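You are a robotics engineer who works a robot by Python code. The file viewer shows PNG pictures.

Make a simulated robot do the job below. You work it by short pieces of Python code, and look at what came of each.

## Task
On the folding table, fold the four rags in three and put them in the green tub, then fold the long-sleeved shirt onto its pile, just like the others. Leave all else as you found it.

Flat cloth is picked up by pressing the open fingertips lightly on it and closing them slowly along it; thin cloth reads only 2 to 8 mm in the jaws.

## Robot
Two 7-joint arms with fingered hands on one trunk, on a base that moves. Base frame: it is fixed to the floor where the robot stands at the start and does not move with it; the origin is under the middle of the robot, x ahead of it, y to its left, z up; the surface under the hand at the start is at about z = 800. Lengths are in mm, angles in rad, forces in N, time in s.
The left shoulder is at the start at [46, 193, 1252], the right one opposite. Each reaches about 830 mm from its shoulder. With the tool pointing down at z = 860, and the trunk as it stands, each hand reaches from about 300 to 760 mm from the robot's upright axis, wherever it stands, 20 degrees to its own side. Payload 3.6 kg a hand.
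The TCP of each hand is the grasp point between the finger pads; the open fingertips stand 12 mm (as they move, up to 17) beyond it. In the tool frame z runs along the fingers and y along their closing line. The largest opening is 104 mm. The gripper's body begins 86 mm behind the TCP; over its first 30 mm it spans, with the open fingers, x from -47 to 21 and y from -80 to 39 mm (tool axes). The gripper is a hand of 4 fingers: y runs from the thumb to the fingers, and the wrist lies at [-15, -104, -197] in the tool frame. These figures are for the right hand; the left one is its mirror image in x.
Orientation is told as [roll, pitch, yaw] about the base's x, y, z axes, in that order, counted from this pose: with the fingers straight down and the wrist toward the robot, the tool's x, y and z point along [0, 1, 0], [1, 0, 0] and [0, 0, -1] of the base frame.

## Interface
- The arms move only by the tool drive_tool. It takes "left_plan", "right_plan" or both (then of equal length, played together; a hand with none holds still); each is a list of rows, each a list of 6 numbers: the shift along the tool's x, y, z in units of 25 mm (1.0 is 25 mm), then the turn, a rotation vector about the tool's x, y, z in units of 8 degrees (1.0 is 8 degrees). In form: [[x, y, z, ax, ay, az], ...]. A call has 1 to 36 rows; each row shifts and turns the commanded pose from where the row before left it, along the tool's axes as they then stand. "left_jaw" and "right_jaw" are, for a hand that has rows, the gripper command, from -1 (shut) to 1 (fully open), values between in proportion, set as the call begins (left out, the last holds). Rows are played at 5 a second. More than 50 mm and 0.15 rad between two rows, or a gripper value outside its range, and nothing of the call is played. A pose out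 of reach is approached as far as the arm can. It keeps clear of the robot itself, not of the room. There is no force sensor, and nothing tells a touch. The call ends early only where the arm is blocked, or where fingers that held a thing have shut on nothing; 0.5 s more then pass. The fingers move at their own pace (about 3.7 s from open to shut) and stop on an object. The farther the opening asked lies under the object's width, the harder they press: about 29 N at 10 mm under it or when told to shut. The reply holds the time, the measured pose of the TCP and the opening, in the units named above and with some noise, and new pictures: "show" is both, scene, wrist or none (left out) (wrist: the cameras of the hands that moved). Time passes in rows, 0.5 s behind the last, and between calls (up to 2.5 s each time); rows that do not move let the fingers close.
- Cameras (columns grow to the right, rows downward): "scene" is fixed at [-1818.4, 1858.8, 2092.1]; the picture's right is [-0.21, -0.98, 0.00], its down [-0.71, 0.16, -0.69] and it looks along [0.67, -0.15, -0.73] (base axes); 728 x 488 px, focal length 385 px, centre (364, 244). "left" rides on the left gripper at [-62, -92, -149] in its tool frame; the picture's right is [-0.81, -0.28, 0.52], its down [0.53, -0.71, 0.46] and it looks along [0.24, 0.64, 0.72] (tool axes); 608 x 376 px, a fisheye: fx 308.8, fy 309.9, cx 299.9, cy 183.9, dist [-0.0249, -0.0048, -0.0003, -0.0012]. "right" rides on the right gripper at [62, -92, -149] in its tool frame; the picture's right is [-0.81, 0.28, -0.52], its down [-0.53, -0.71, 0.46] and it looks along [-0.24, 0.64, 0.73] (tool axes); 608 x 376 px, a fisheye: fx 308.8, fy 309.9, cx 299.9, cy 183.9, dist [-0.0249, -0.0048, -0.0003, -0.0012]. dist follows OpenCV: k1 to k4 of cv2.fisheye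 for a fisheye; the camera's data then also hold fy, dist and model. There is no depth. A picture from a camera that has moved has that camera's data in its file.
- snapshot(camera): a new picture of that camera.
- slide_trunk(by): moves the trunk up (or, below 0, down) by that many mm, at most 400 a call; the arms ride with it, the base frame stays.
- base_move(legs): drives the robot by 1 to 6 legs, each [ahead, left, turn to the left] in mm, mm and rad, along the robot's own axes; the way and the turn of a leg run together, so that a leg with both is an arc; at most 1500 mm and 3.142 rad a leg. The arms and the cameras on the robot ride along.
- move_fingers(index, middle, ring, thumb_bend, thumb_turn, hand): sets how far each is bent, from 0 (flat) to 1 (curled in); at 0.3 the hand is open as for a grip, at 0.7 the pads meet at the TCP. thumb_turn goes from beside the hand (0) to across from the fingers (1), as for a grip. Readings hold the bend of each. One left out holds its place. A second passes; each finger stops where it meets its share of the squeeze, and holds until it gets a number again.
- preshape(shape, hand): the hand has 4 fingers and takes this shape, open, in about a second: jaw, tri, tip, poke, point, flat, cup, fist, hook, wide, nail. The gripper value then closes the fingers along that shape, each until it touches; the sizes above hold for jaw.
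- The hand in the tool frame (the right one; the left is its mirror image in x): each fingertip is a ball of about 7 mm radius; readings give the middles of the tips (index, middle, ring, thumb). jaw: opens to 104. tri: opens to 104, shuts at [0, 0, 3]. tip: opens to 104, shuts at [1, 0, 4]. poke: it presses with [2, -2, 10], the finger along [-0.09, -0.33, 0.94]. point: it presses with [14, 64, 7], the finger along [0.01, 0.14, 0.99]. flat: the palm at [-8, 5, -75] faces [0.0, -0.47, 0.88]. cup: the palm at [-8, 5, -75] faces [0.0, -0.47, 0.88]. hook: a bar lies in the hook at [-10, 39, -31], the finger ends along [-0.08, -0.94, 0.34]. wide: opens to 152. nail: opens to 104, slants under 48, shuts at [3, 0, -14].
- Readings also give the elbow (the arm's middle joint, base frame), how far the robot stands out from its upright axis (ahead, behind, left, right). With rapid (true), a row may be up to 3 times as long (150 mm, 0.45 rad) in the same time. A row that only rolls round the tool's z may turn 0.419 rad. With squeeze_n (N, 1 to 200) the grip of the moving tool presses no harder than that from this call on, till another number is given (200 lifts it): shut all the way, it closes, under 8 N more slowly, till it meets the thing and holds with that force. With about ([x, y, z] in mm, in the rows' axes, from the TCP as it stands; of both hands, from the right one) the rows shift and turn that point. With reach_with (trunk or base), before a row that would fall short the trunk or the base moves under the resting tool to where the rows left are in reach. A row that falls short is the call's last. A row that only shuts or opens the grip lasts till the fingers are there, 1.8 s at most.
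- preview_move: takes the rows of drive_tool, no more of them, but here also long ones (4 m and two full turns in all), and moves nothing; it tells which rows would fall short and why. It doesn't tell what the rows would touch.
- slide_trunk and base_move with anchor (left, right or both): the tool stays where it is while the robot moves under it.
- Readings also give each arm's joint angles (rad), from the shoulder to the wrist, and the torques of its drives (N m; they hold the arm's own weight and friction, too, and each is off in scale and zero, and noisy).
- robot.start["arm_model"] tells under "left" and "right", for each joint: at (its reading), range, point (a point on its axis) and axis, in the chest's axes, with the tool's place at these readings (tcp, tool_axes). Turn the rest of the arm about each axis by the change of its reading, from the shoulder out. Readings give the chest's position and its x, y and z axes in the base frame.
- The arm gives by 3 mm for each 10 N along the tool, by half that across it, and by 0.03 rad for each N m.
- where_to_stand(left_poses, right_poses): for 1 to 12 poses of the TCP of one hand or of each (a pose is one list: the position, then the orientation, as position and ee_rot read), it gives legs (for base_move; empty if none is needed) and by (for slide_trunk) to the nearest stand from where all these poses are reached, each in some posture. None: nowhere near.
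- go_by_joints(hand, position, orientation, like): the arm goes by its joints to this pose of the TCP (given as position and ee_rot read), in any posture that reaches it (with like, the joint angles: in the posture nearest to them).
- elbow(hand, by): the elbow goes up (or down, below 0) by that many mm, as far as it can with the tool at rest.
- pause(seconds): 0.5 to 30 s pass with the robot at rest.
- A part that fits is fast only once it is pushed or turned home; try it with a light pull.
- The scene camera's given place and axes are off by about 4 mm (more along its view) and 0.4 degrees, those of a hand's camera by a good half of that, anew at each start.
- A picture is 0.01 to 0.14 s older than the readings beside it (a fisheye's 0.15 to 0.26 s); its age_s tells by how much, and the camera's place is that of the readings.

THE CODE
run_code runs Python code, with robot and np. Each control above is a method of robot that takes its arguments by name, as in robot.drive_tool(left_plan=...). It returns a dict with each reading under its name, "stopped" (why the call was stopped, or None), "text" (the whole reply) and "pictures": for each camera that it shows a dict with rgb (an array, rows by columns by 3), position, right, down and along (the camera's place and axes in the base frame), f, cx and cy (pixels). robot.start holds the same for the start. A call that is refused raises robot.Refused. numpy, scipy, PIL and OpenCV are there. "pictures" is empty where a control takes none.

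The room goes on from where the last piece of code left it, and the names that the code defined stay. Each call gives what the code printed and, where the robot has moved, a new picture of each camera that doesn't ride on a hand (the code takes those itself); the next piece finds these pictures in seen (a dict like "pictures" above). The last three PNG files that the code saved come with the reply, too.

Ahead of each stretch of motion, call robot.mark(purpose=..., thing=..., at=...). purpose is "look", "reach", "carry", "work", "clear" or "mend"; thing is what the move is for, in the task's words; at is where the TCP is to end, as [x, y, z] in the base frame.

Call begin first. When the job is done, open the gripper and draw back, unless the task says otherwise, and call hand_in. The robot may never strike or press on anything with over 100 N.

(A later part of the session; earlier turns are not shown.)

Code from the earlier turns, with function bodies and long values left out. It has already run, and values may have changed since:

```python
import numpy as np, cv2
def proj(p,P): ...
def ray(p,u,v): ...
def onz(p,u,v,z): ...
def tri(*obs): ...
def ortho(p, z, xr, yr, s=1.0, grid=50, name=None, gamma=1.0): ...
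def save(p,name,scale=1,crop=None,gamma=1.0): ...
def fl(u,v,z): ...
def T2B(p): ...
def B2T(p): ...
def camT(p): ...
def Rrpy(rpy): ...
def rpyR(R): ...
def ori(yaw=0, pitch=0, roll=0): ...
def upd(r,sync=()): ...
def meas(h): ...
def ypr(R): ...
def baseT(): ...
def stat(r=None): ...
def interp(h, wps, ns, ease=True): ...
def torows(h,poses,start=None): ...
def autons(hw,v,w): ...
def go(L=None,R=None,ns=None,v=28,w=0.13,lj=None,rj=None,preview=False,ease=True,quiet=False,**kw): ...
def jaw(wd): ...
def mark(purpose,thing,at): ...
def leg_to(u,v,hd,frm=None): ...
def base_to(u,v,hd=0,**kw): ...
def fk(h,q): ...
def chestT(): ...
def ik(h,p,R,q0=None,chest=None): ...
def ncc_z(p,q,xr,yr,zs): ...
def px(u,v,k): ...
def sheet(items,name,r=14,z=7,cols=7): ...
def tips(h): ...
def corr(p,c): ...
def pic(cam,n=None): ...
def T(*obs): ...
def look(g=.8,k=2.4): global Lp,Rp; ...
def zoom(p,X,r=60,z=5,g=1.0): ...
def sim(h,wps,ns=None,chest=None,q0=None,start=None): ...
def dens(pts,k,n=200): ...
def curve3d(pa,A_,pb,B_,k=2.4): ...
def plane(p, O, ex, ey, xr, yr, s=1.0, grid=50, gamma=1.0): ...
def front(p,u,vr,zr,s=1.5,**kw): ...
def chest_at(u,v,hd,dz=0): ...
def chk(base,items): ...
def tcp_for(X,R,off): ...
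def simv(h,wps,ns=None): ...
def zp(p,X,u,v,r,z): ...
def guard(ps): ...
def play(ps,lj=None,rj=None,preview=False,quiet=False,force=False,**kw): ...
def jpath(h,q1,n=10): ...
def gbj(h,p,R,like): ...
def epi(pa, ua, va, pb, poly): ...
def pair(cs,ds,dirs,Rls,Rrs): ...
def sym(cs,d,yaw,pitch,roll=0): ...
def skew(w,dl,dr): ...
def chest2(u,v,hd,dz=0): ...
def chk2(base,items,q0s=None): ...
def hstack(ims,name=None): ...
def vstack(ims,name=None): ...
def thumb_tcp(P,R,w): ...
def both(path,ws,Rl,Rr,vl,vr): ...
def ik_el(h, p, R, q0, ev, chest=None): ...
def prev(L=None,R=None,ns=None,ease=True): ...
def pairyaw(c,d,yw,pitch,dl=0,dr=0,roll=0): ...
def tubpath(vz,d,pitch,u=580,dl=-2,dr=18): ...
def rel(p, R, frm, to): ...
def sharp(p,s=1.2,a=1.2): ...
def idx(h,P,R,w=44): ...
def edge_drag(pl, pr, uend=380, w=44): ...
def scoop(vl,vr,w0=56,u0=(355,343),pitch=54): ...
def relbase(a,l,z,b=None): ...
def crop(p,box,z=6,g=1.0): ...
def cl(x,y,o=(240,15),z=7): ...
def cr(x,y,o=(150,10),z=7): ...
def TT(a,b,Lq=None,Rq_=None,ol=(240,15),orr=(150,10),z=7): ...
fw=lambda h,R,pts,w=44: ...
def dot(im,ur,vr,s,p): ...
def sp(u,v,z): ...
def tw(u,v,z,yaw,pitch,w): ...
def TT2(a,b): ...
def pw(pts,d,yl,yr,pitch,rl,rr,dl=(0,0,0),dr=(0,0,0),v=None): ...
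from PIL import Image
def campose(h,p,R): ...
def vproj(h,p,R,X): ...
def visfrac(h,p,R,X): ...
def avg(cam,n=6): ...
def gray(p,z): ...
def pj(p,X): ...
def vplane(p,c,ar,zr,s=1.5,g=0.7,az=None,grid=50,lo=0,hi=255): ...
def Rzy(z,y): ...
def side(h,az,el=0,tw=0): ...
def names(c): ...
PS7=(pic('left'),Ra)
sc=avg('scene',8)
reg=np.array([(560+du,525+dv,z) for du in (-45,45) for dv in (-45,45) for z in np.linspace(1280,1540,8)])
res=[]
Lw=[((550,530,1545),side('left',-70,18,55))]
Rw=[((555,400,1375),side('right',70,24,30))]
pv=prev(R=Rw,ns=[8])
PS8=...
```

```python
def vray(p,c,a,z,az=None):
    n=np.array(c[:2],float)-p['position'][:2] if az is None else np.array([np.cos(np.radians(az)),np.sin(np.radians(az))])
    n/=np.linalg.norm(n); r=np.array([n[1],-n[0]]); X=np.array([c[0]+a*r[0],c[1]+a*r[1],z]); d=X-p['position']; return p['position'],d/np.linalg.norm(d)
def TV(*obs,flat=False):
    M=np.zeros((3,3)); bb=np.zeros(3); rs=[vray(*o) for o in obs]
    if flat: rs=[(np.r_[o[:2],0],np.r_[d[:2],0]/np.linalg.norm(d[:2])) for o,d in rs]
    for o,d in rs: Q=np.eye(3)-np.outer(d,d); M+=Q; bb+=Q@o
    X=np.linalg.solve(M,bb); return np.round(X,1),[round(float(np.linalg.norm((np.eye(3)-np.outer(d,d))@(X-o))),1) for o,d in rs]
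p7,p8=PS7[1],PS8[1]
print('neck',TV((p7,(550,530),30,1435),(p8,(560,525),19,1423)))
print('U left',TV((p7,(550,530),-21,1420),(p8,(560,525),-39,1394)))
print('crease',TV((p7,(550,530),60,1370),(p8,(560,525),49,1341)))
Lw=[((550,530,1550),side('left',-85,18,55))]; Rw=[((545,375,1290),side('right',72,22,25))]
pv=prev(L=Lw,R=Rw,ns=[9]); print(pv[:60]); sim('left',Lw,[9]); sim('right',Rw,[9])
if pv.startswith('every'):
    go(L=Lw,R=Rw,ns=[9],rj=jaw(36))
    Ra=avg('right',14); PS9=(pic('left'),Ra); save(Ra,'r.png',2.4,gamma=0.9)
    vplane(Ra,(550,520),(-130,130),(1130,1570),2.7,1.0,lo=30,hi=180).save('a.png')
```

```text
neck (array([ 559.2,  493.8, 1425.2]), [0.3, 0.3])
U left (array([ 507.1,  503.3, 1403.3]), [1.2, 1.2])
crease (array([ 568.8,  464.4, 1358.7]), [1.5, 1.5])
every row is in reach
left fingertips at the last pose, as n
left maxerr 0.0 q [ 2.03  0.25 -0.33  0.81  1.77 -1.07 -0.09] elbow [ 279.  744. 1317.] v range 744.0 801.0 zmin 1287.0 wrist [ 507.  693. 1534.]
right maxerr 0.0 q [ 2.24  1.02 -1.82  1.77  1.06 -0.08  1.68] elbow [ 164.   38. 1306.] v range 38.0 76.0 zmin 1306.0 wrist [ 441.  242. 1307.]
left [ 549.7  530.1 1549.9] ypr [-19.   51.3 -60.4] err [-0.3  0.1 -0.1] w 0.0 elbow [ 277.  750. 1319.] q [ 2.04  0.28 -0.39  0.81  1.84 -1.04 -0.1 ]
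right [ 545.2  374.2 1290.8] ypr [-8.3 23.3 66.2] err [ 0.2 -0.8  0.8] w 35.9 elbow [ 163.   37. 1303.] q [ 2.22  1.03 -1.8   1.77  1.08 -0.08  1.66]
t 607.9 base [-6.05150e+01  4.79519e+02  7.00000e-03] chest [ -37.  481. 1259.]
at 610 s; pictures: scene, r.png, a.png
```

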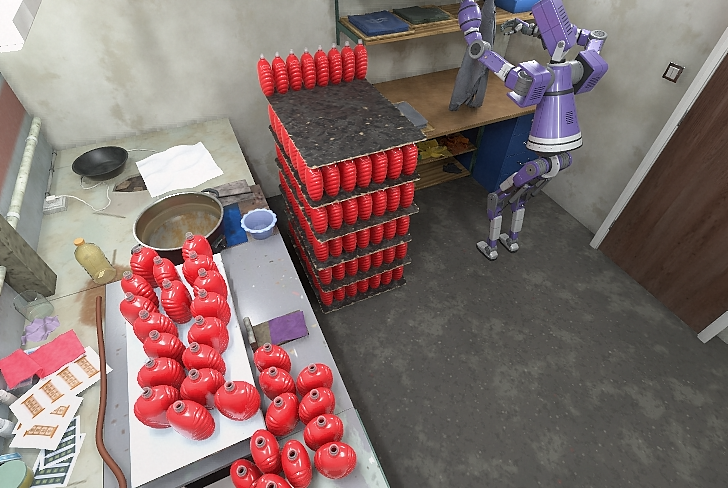

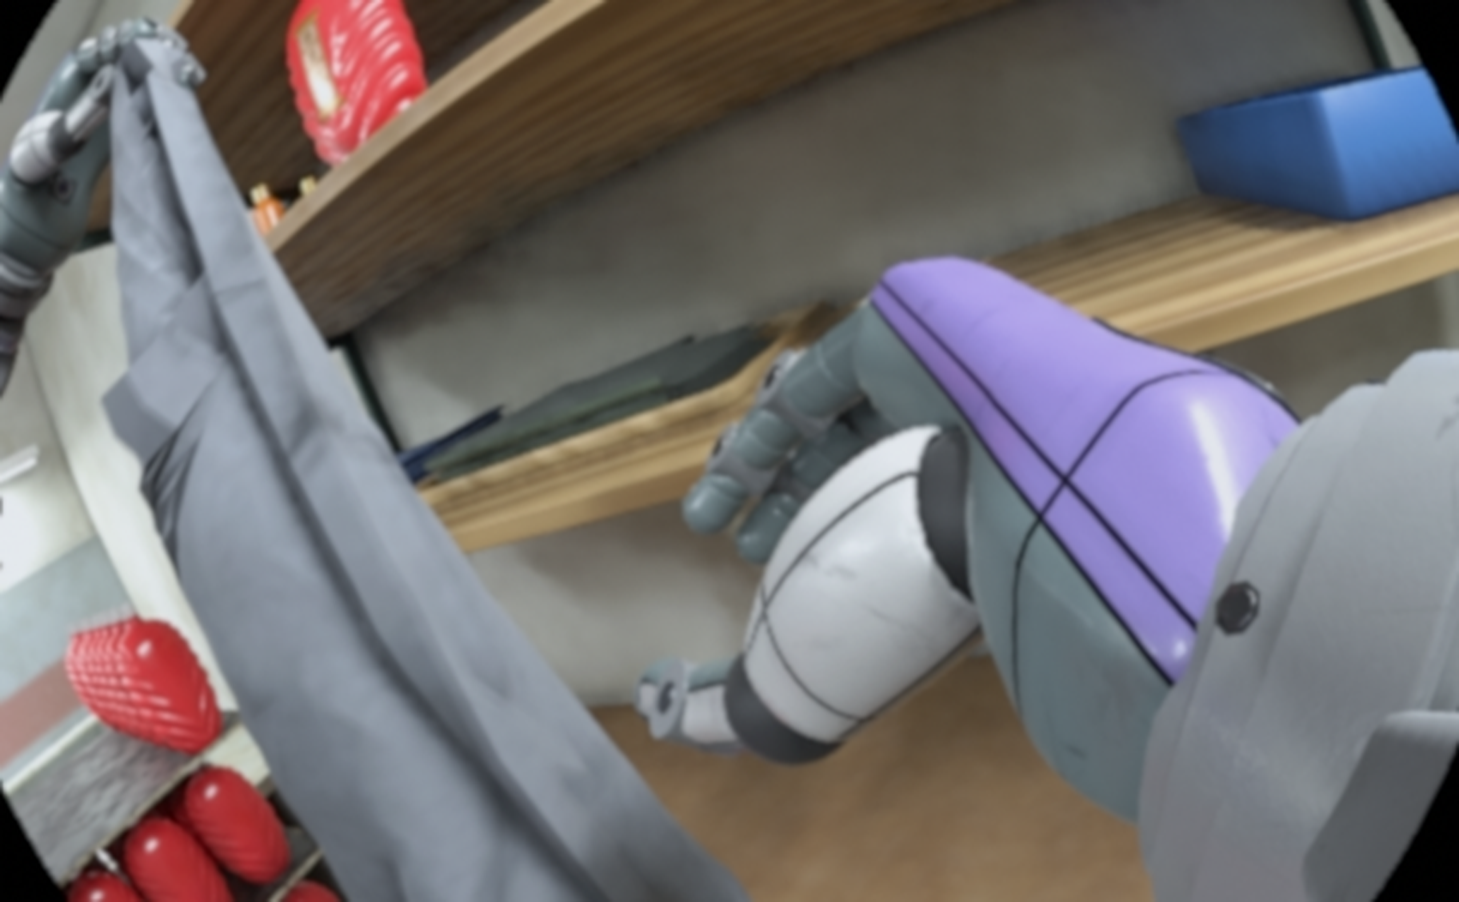

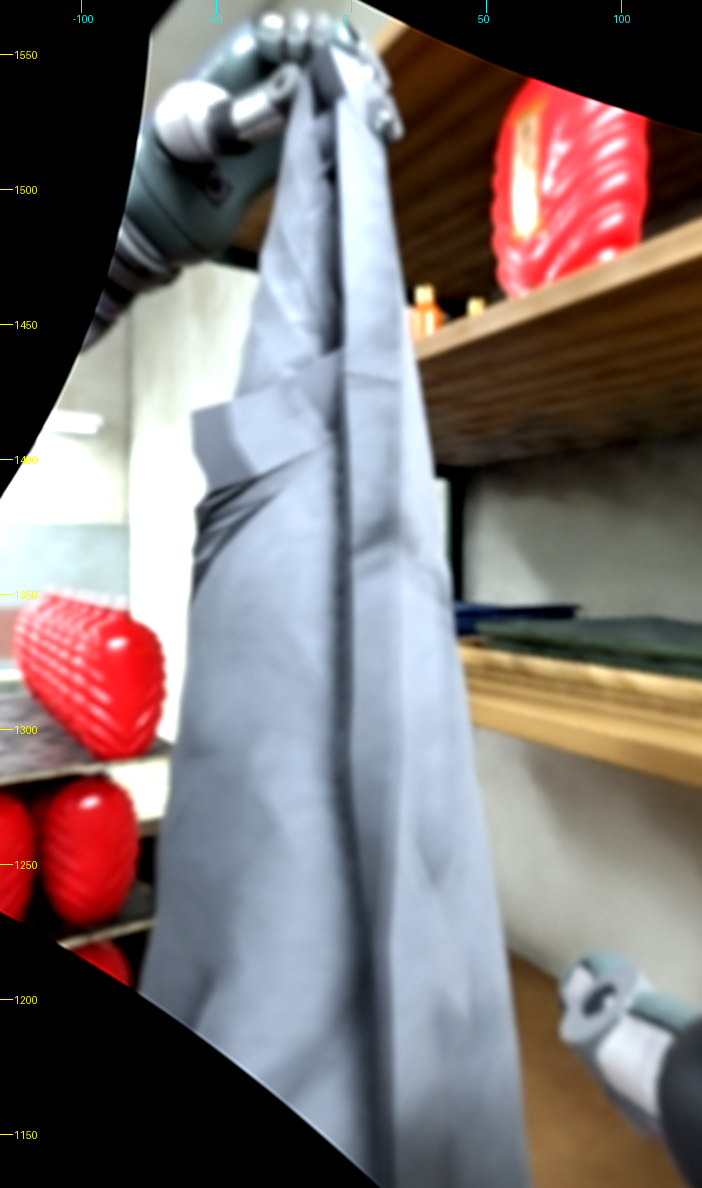

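```python
Rg=side('right',62,18,8)
Rw=[((505,402,1295),Rg)]
pv=prev(R=Rw,ns=[4]); print(pv[:60]); sim('right',Rw,[4])
if pv.startswith('every'):
    go(R=Rw,ns=[4])
    Ra=avg('right',10); PS10=(pic('left'),Ra); save(Ra,'r.png',2.4,gamma=0.9)
    ims=[np.array(vplane(p,(535,465),(-90,90),(1180,1480),3.6,1.0,lo=30,hi=180)) for p in (PS9[1],Ra)]
    Image.fromarray(np.hstack(ims)).save('a.png'); print(PS9[1]['position'],Ra['position'])
```

```text
every row is in reach
right fingertips at the last pose, as 
right maxerr 0.0 q [ 1.97  1.03 -1.39  2.11  0.62 -0.75  2.37] elbow [ 170.   37. 1270.] v range 33.0 37.0 zmin 1269.0 wrist [ 372.  299. 1319.]
left [ 550.7  530.  1549.9] ypr [-18.8  51.2 -60.4] err [ 0.7 -0.  -0.1] w 0.0 elbow [ 277.  749. 1319.] q [ 2.04  0.27 -0.4   0.81  1.84 -1.04 -0.1 ]
right [ 504.6  400.6 1295.3] ypr [-25.9   7.8  72.2] err [-0.4 -1.4  0.3] w 35.9 elbow [ 172.   38. 1255.] q [ 1.87  1.02 -1.27  2.11  0.62 -0.79  2.32]
t 611.1 base [-6.05150e+01  4.79519e+02  7.00000e-03] chest [ -37.  481. 1259.]
[ 403.61259808  282.32997675 1363.14463914] [ 359.79013393  334.1613504  1387.13978115]
at 611 s; pictures: scene, r.png, a.png
```

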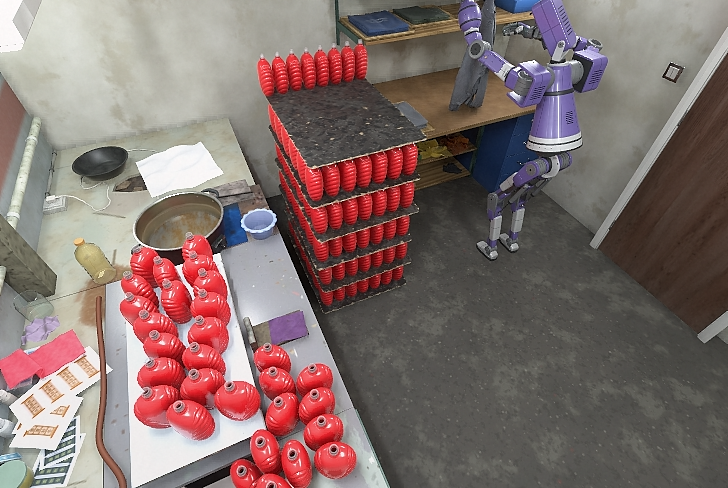

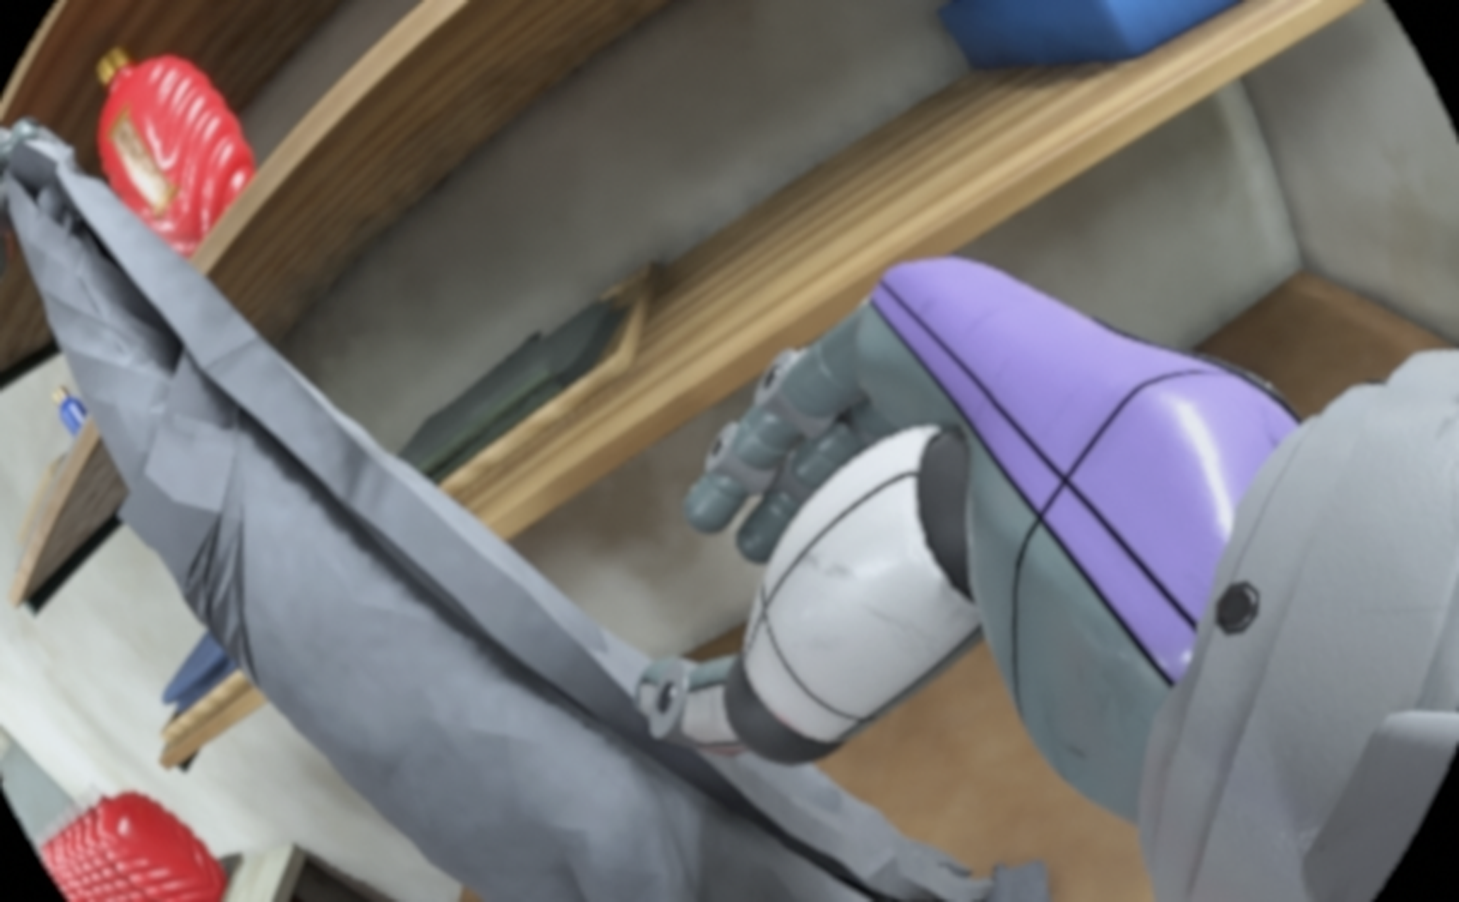

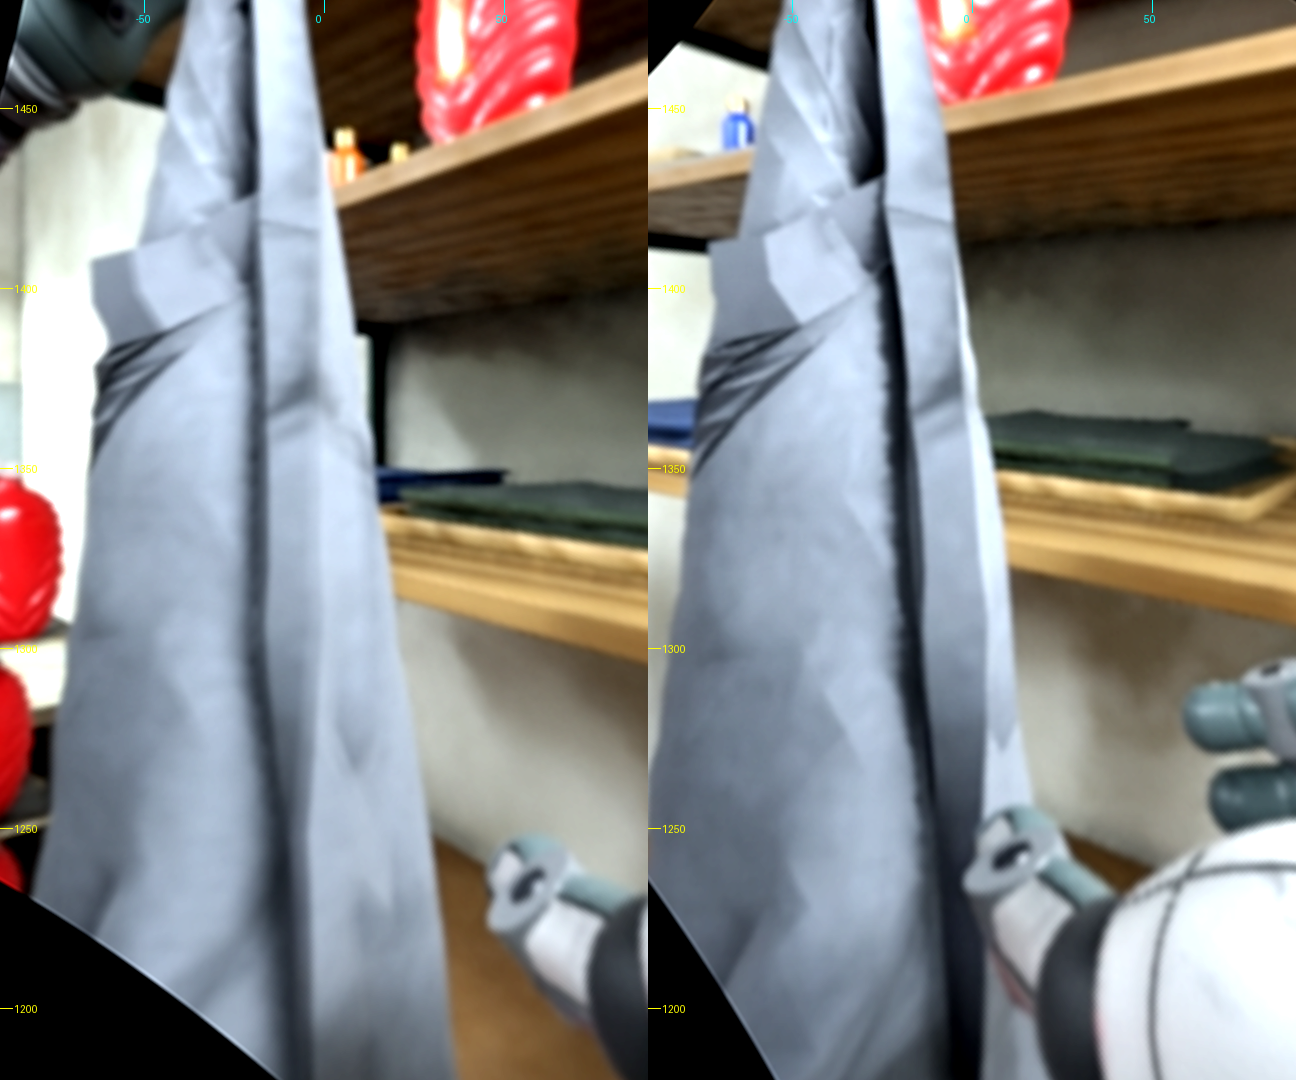

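```python
p9,p10=PS9[1],PS10[1]; cc=(535,465)
def TP(x1,y1,x2,y2,flat=False): return TV((p9,cc,x1/3.6-90,1480-y1/3.6),(p10,cc,(x2-648)/3.6-90,1480-y2/3.6),flat=flat)
print('ridge',TP(323,640,987,630,True)); print('lip',TP(265,610,922,600,True)); print('dimple',TP(355,765,1003,745)); print('line end',TP(318,232,950,222)); print('line start',TP(262,222,887,207))
print('sil',TP(400,650,1012,650,True)); print('valley left',TP(245,610,897,600,True)); print('facet',TP(187,700,822,690)); print('ridge low',TP(308,850,980,830,True))
```

```text
ridge (array([526.7, 453.9,   0. ]), [0.0, 0.0])
lip (array([518.2, 468.9,   0. ]), [0.0, 0.0])
dimple (array([ 543.5,  460.9, 1268.7]), [1.9, 1.9])
line end (array([ 543.7,  479.9, 1420.1]), [0.5, 0.5])
line start (array([ 534.3,  496.6, 1425. ]), [0.5, 0.5])
sil (array([574.1, 477.9,   0. ]), [0.0, 0.0])
valley left (array([516. , 475.8,   0. ]), [0.0, 0.0])
facet (array([ 513.2,  503.1, 1282.5]), [3.2, 3.2])
ridge low (array([520.3, 451.5,   0. ]), [0.0, 0.0])
at 611 s; pictures: none, as the robot has not moved
```

```python
Rg=side('right',70,14,3)
Rw=[((520,436,1290),Rg),((533,473,1283),Rg)]
pv=prev(R=Rw,ns=[3,3]); print(pv[:60]); sim('right',Rw,[3,3])
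if pv.startswith('every'):
    mark('reach','long-sleeved shirt',(533,473,1283))
    go(R=Rw,ns=[3,3],rj=jaw(40))
    Ra=avg('right',4); save(Ra,'r.png',2.4,gamma=0.9); tips('right')
```

```text
every row is in reach
right fingertips at the last pose, as 
right maxerr 0.0 q [ 1.83  0.81 -1.29  1.92  0.63 -0.68  2.34] elbow [ 221.   84. 1243.] v range 41.0 84.0 zmin 1243.0 wrist [ 414.  353. 1302.]
left [ 550.5  529.9 1550.1] ypr [-18.8  51.2 -60.3] err [ 0.5 -0.1  0.1] w 0.0 elbow [ 276.  749. 1320.] q [ 2.03  0.28 -0.4   0.81  1.84 -1.04 -0.1 ]
right [ 532.7  471.9 1283.8] ypr [-19.5   3.   76. ] err [-0.3 -1.1  0.8] w 39.2 elbow [ 220.   84. 1244.] q [ 1.82  0.81 -1.28  1.93  0.62 -0.68  2.34]
t 613.0 base [-6.05150e+01  4.79519e+02  7.00000e-03] chest [ -38.  481. 1261.]
at 613 s; pictures: scene, r.png
```

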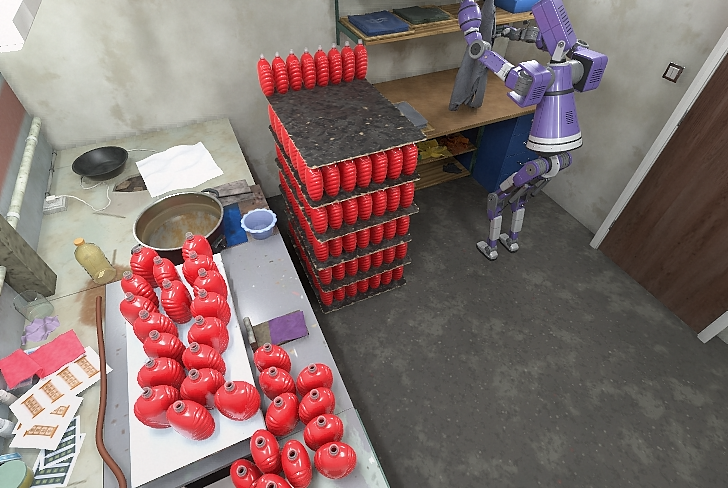

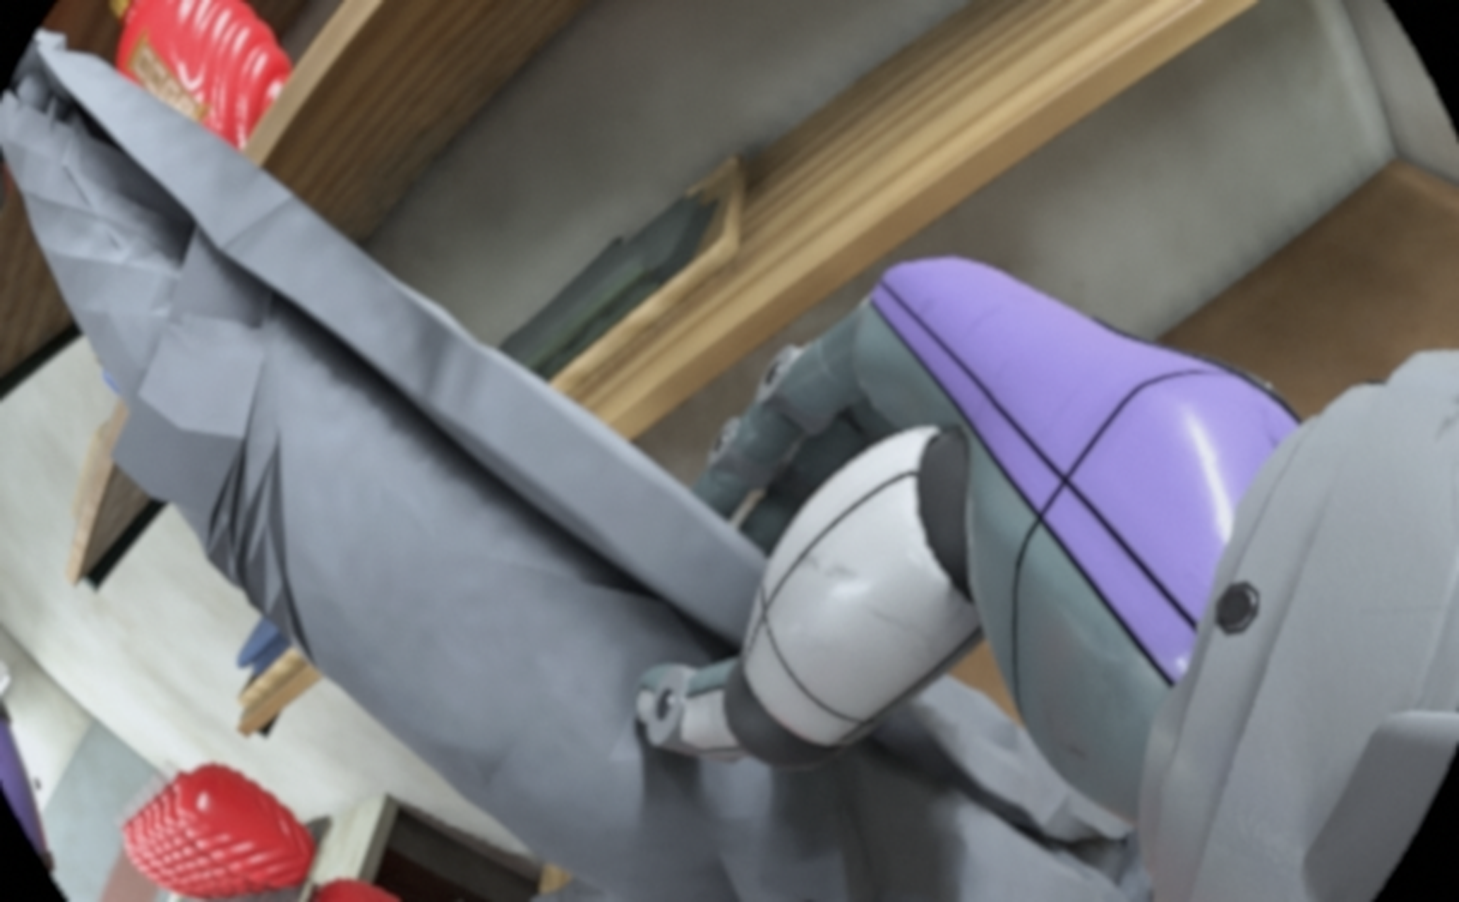

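```python
go(R=[((534,476,1283),Rg)],ns=[7],rj=-1,squeeze_n=20,ease=False,quiet=True)
Lw=[((545,570,1520),side('left',-70,22,60)),((540,620,1480),side('left',-45,32,70))]
Rw=[((535,420,1370),side('right',60,20,35)),((540,365,1490),side('right',40,32,70))]
pv=prev(L=Lw,R=Rw,ns=[6,6]); print(pv[:60]); sim('left',Lw,[6,6]); sim('right',Rw,[6,6])
if pv.startswith('every'):
    mark('work','long-sleeved shirt',(540,365,1490))
    go(L=Lw,R=Rw,ns=[6,6]); look()
```

```text
every row is in reach
left fingertips at the last pose, as n
left maxerr 0.0 q [ 1.85  0.7  -0.59  1.57  1.21 -0.91  0.46] elbow [ 228.  864. 1265.] v range 757.0 864.0 zmin 1262.0 wrist [ 414.  732. 1500.]
right maxerr 0.0 q [ 2.53  0.89 -1.61  1.63  1.21 -0.49  1.02] elbow [ 162.   65. 1381.] v range 55.0 85.0 zmin 1244.0 wrist [ 404.  265. 1510.]
left [ 539.5  620.7 1479.7] ypr [-10.6  52.7 -28.6] err [-0.5  0.7 -0.3] w 0.0 elbow [ 224.  869. 1269.] q [ 1.87  0.72 -0.63  1.57  1.24 -0.88  0.47]
right [ 539.1  363.7 1490.1] ypr [ 5.1 52.8 29.1] err [-0.9 -1.3  0.1] w 0.0 elbow [ 156.   65. 1389.] q [ 2.6   0.89 -1.7   1.64  1.22 -0.45  1.05]
t 620.4 base [-6.05350e+01  4.79421e+02  7.00000e-03] chest [ -38.  481. 1260.]
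at 621 s; pictures: scene, l.png, r.png
```

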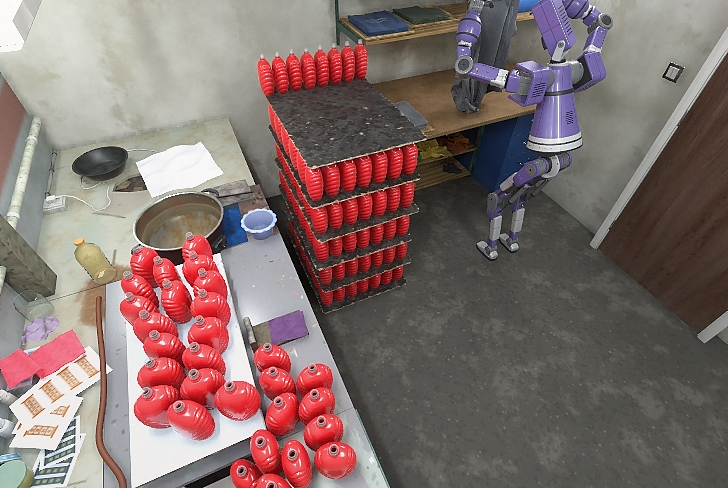

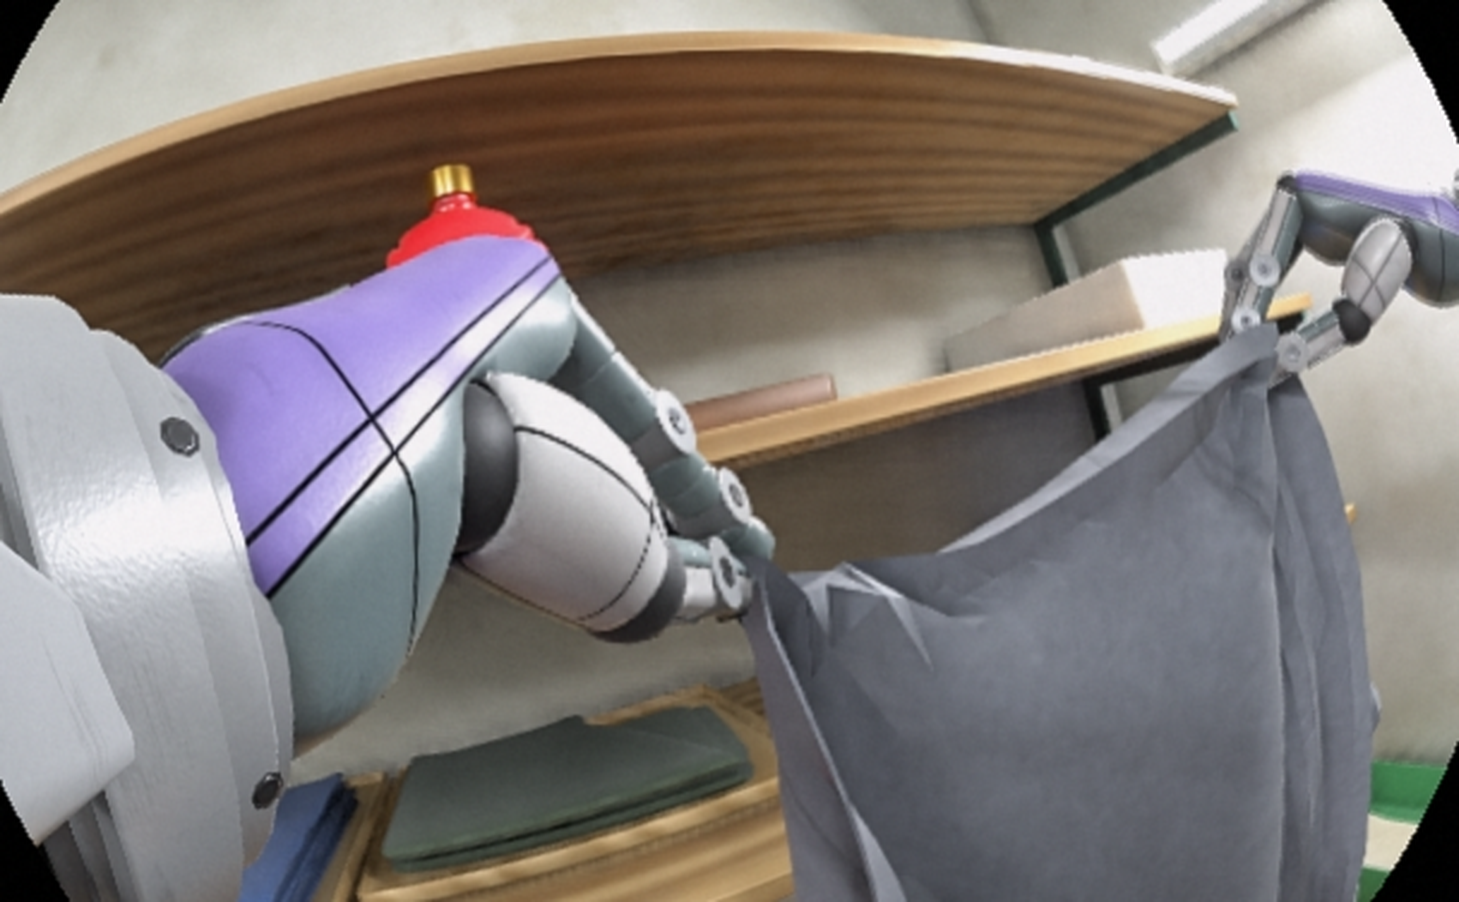

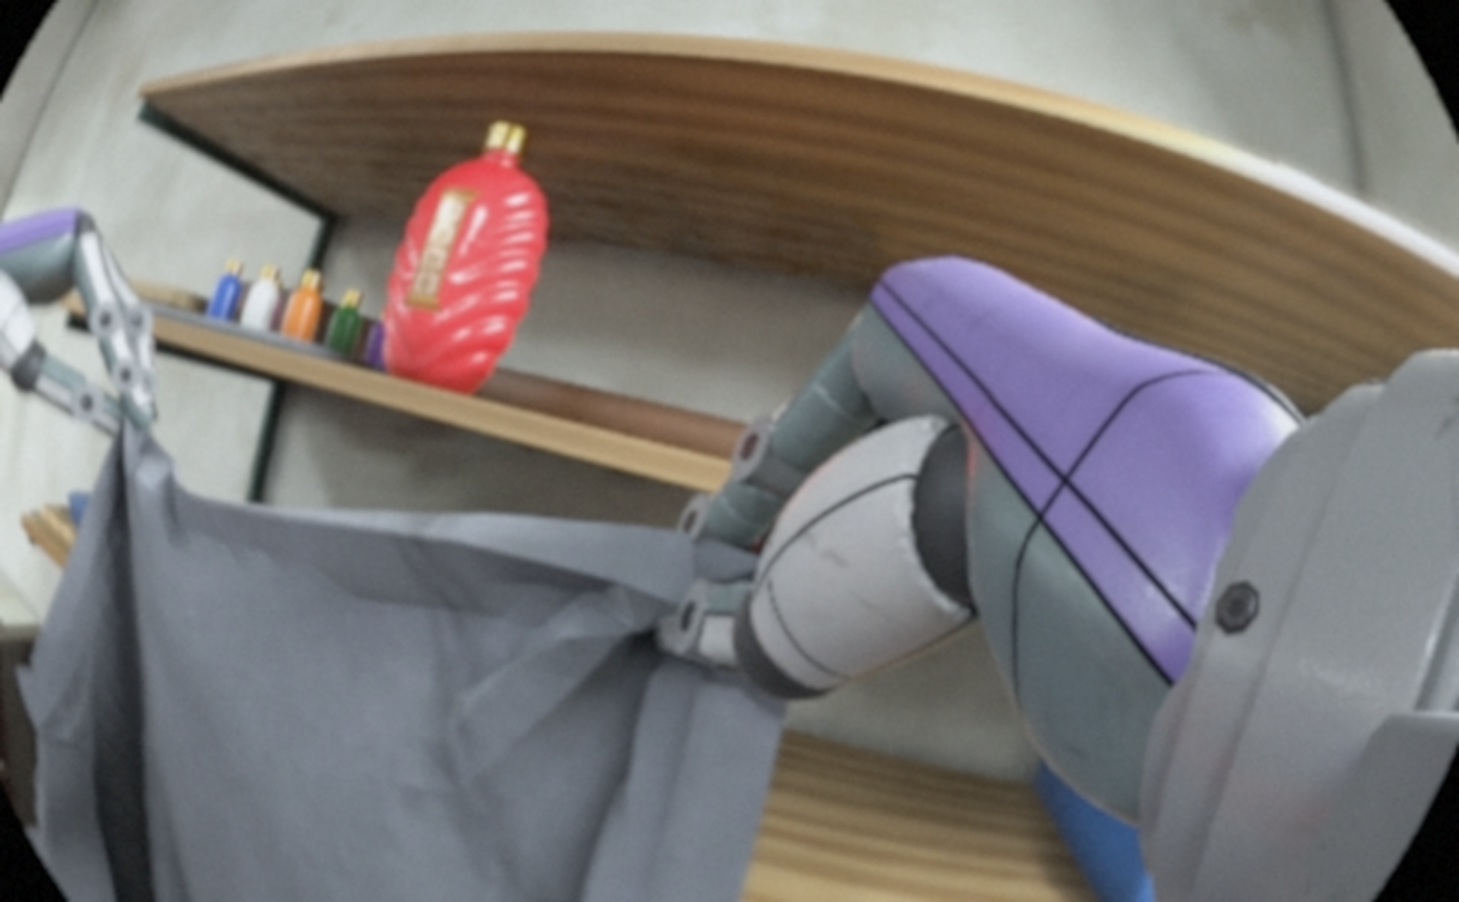

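```python
La=avg('left',10); Ra=avg('right',10); sc=avg('scene',8); PS11=(La,Ra)
ims=[np.array(vplane(p,(540,490),(-230,230),(1180,1540),1.95,1.0,az=0,lo=40,hi=170)) for p in (La,Ra)]
Image.fromarray(np.hstack(ims)).save('a.png')
vplane(sc,(540,490),(-300,300),(760,1480),1.5,0.9,az=0,lo=20,hi=170).save('b.png')
hstack([crop(La,(300,120,570,330),5,0.9)],'c.png')
```

```text
at 625 s; pictures: a.png, b.png, c.png
```

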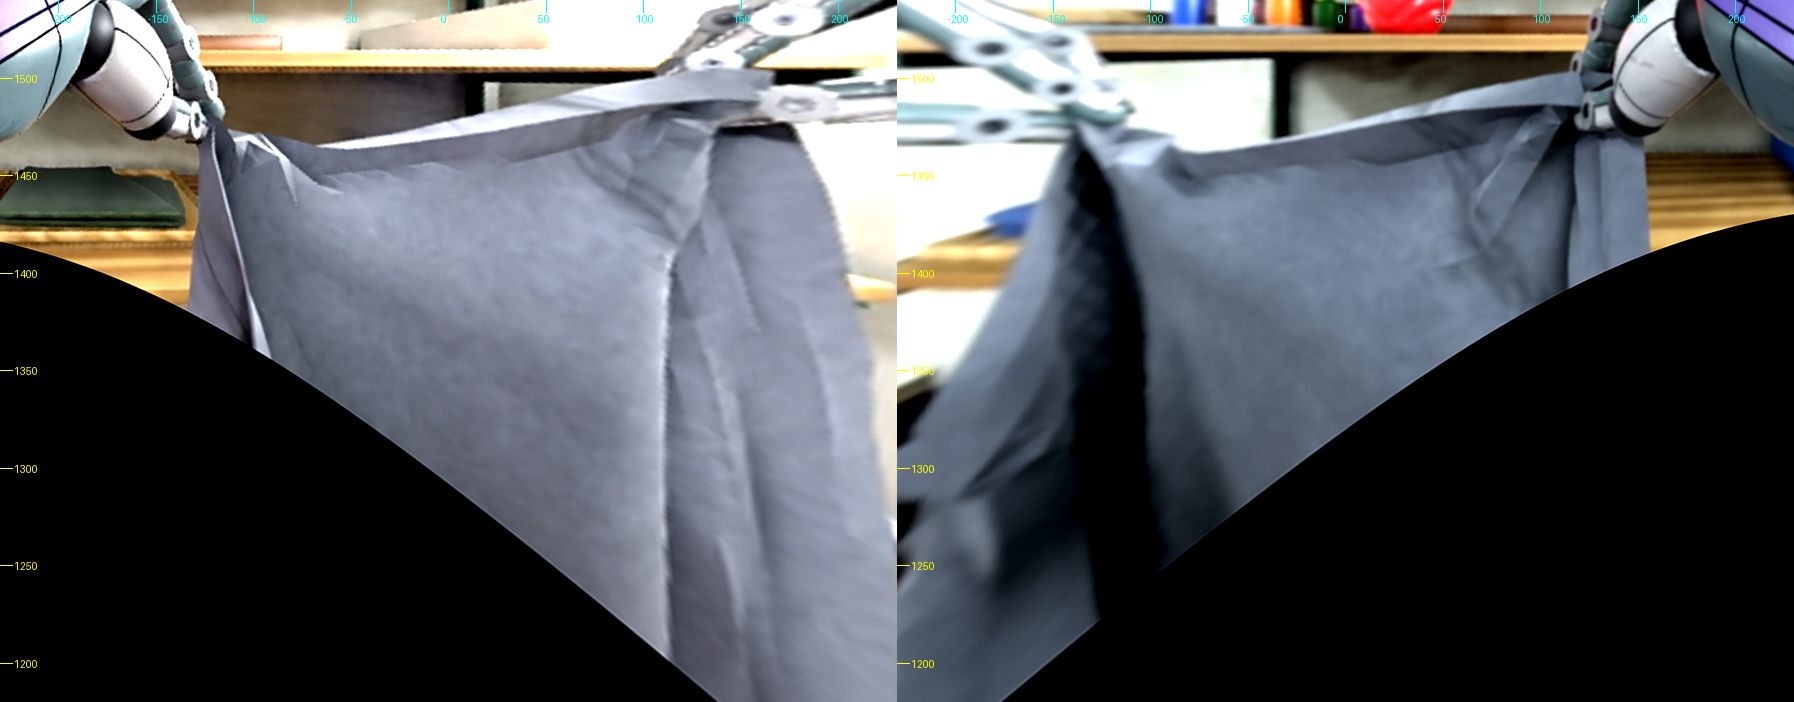

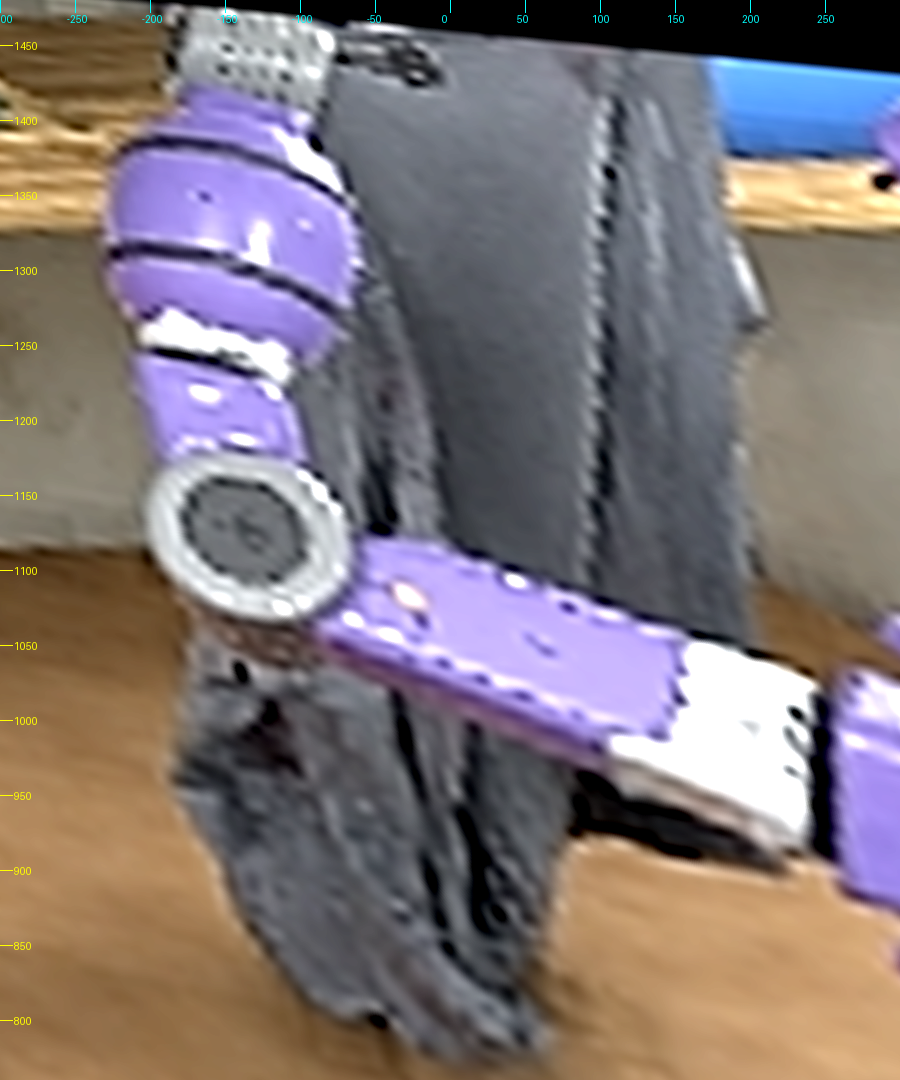

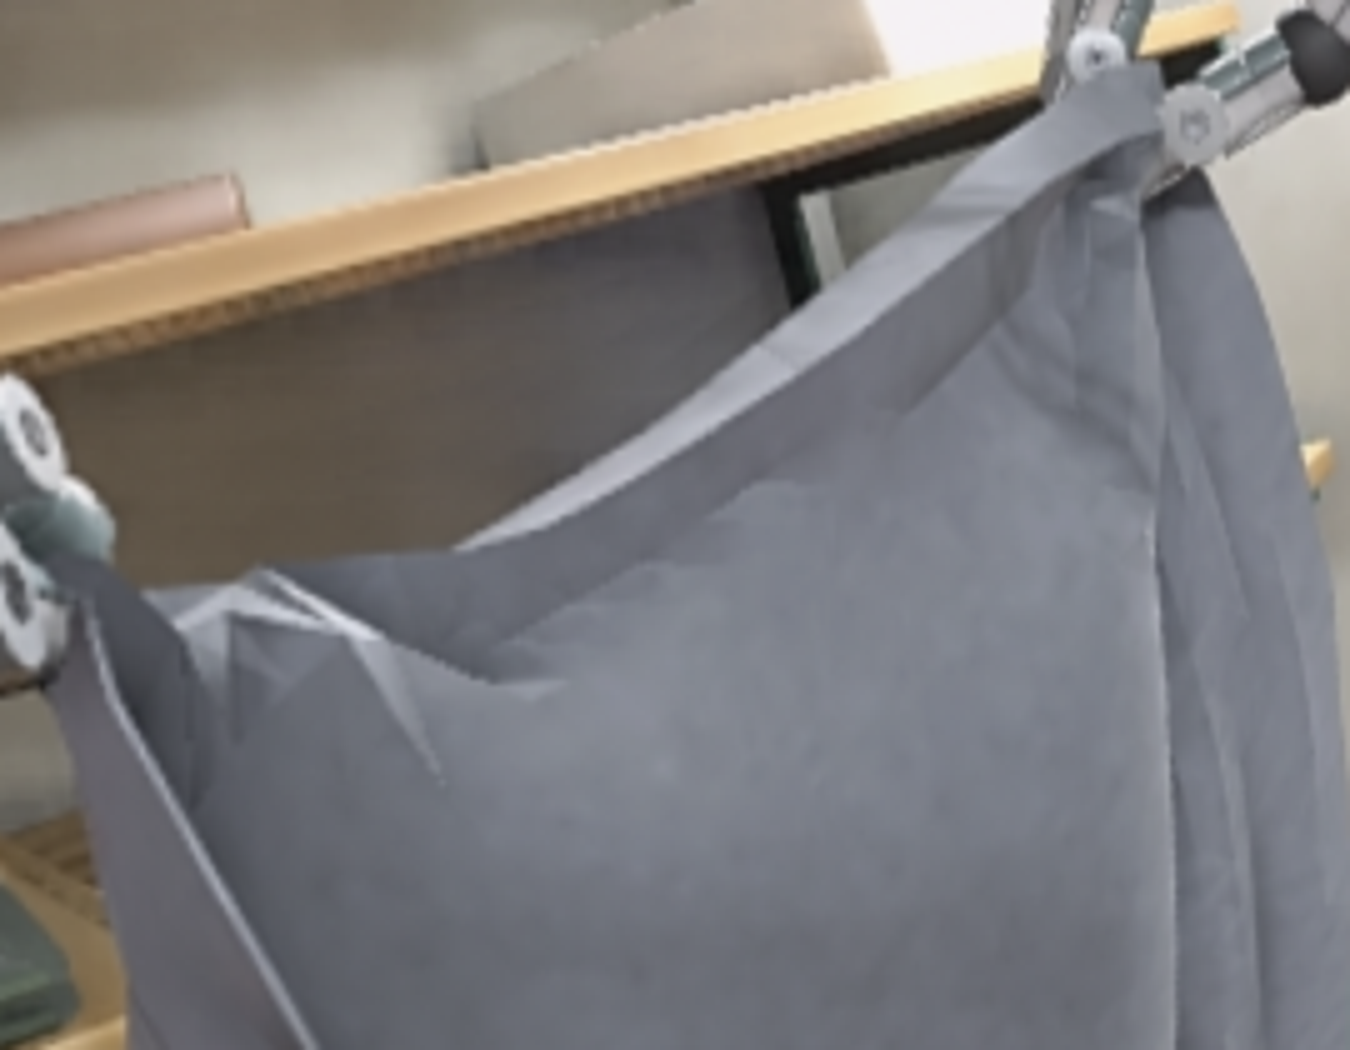

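```python
reg=np.array([(540,v,z) for v in np.linspace(330,700,6) for z in np.linspace(850,1350,7)])
res=[]
for az in (-60,-45,-30,-15,0,15,30):
  for el in (15,30,45,60,75):
    for t in (70,90,110,130,150):
        R_=side('left',az,el,t); p_=(540,620,1480); f=visfrac('left',p_,R_,reg); cp=campose('left',p_,R_)[0]
        if f>0.8: res.append((round(540-cp[0]),float(round(f,2)),az,el,t,np.round(cp).tolist()))
res.sort(reverse=True)
for r in res[:25]: print(r)
for r in res[:8]:
    print(r[2:5]); sim('left',[((540,620,1480),side('left',*r[2:5]))],[10])
```

```text
(170, 0.83, 0, 60, 130, [370.0, 632.0, 1554.0])
(168, 1.0, 15, 60, 150, [372.0, 625.0, 1559.0])
(164, 0.98, 30, 60, 150, [376.0, 582.0, 1559.0])
(161, 0.98, 0, 60, 150, [379.0, 669.0, 1559.0])
(161, 0.83, -15, 60, 130, [379.0, 675.0, 1554.0])
(145, 0.83, 0, 75, 130, [395.0, 632.0, 1595.0])
(145, 0.83, -15, 75, 110, [395.0, 631.0, 1596.0])
(143, 1.0, 15, 75, 150, [397.0, 632.0, 1598.0])
(143, 1.0, 15, 75, 130, [397.0, 594.0, 1595.0])
(143, 0.95, -15, 60, 150, [397.0, 709.0, 1559.0])
(143, 0.86, 0, 75, 110, [397.0, 593.0, 1596.0])
(141, 1.0, 30, 75, 150, [399.0, 595.0, 1598.0])
(141, 0.83, -30, 60, 130, [399.0, 715.0, 1554.0])
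(139, 0.81, -15, 75, 90, [401.0, 593.0, 1600.0])
(137, 0.83, -15, 75, 130, [403.0, 669.0, 1595.0])
(137, 0.83, -30, 75, 110, [403.0, 668.0, 1596.0])
(135, 1.0, 0, 75, 150, [405.0, 669.0, 1598.0])
(132, 1.0, 30, 75, 130, [408.0, 558.0, 1595.0])
(131, 0.9, 15, 75, 110, [409.0, 557.0, 1596.0])
(120, 0.83, -30, 75, 130, [420.0, 703.0, 1595.0])
(120, 0.83, -45, 75, 110, [420.0, 702.0, 1596.0])
(118, 1.0, -15, 75, 150, [422.0, 702.0, 1598.0])
(115, 0.95, -30, 60, 150, [425.0, 743.0, 1559.0])
(112, 0.83, -45, 60, 130, [428.0, 748.0, 1554.0])
(94, 0.88, -45, 75, 130, [446.0, 731.0, 1595.0])
(0, 60, 130)
left maxerr 0.0 q [ 2.32  0.48 -0.9   1.11  1.3  -1.43 -0.18] elbow [ 235.  798. 1386.] v range 798.0 865.0 zmin 1281.0 wrist [ 424.  677. 1590.]
(15, 60, 150)
left maxerr 0.0 q [ 2.39  0.41 -0.96  0.99  1.3  -1.5  -0.35] elbow [ 234.  777. 1405.] v range 777.0 864.0 zmin 1283.0 wrist [ 429.  662. 1601.]
(30, 60, 150)
left maxerr 0.0 q [ 2.42  0.37 -1.05  1.05  1.13 -1.55 -0.08] elbow [ 232.  765. 1414.] v range 765.0 864.0 zmin 1285.0 wrist [ 422.  632. 1601.]
(0, 60, 150)
left maxerr 0.0 q [ 2.37  0.38 -0.86  0.83  1.46 -1.52 -0.66] elbow [ 236.  772. 1404.] v range 772.0 863.0 zmin 1281.0 wrist [ 444.  689. 1601.]
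(-15, 60, 130)
left maxerr 0.0 q [ 2.31  0.44 -0.81  0.92  1.49 -1.45 -0.51] elbow [ 239.  790. 1386.] v range 790.0 864.0 zmin 1279.0 wrist [ 443.  705. 1590.]
(0, 75, 130)
left maxerr 0.0 q [ 2.5   0.23 -0.93  0.51  1.36 -1.6  -0.39] elbow [ 226.  725. 1440.] v range 725.0 863.0 zmin 1284.0 wrist [ 457.  677. 1616.]
(-15, 75, 110)
left maxerr 0.0 q [ 2.46  0.29 -0.92  0.63  1.35 -1.58 -0.23] elbow [ 230.  742. 1428.] v range 742.0 863.0 zmin 1283.0 wrist [ 454.  683. 1612.]
(15, 75, 150)
left maxerr 3.4 q [ 2.59  0.1  -0.97  0.19  1.36 -1.61 -0.64] elbow [ 212.  683. 1464.] v range 683.0 862.0 zmin 1285.0 wrist [ 460.  671. 1620.]
at 625 s; pictures: none, as the robot has not moved
```

```python
Lw=[((540,620,1470),side('left',2,60,140))]; Rw=[((540,365,1480),side('right',-2,60,140))]
pv=prev(L=Lw,R=Rw,ns=[8]); print(pv[:60]); sim('left',Lw,[8]); sim('right',Rw,[8])
if pv.startswith('every'):
    go(L=Lw,R=Rw,ns=[8])
    La=avg('left',10); Ra=avg('right',8); sc=avg('scene',8); PS12=(La,Ra)
    save(La,'l.png',2.4,gamma=0.7); save(Ra,'r.png',2.4,gamma=0.7)
    vplane(sc,(540,490),(-300,300),(760,1480),1.5,0.9,az=0,lo=20,hi=170).save('b.png')
```

```text
every row is in reach
left fingertips at the last pose, as n
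left maxerr 0.0 q [ 2.31  0.46 -0.89  1.06  1.36 -1.45 -0.35] elbow [ 237.  795. 1385.] v range 795.0 863.0 zmin 1284.0 wrist [ 431.  681. 1586.]
right maxerr 0.0 q [ 2.65  0.52 -1.58  1.04  1.87 -1.15 -0.33] elbow [ 195.  161. 1446.] v range 72.0 161.0 zmin 1395.0 wrist [ 431.  304. 1596.]
left [ 540.3  619.6 1469.8] ypr [-52.   18.7  23.8] err [ 0.3 -0.4 -0.2] w 0.0 elbow [ 237.  795. 1385.] q [ 2.32  0.46 -0.9   1.06  1.37 -1.45 -0.35]
right [ 539.1  364.  1480.8] ypr [ 51.9  18.7 -24. ] err [-0.9 -1.   0.8] w 0.0 elbow [ 190.  161. 1450.] q [ 2.68  0.52 -1.63  1.04  1.91 -1.13 -0.34]
t 626.9 base [-6.04370e+01  4.79402e+02  7.00000e-03] chest [ -37.  481. 1259.]
at 629 s; pictures: scene, l.png, r.png, b.png
```

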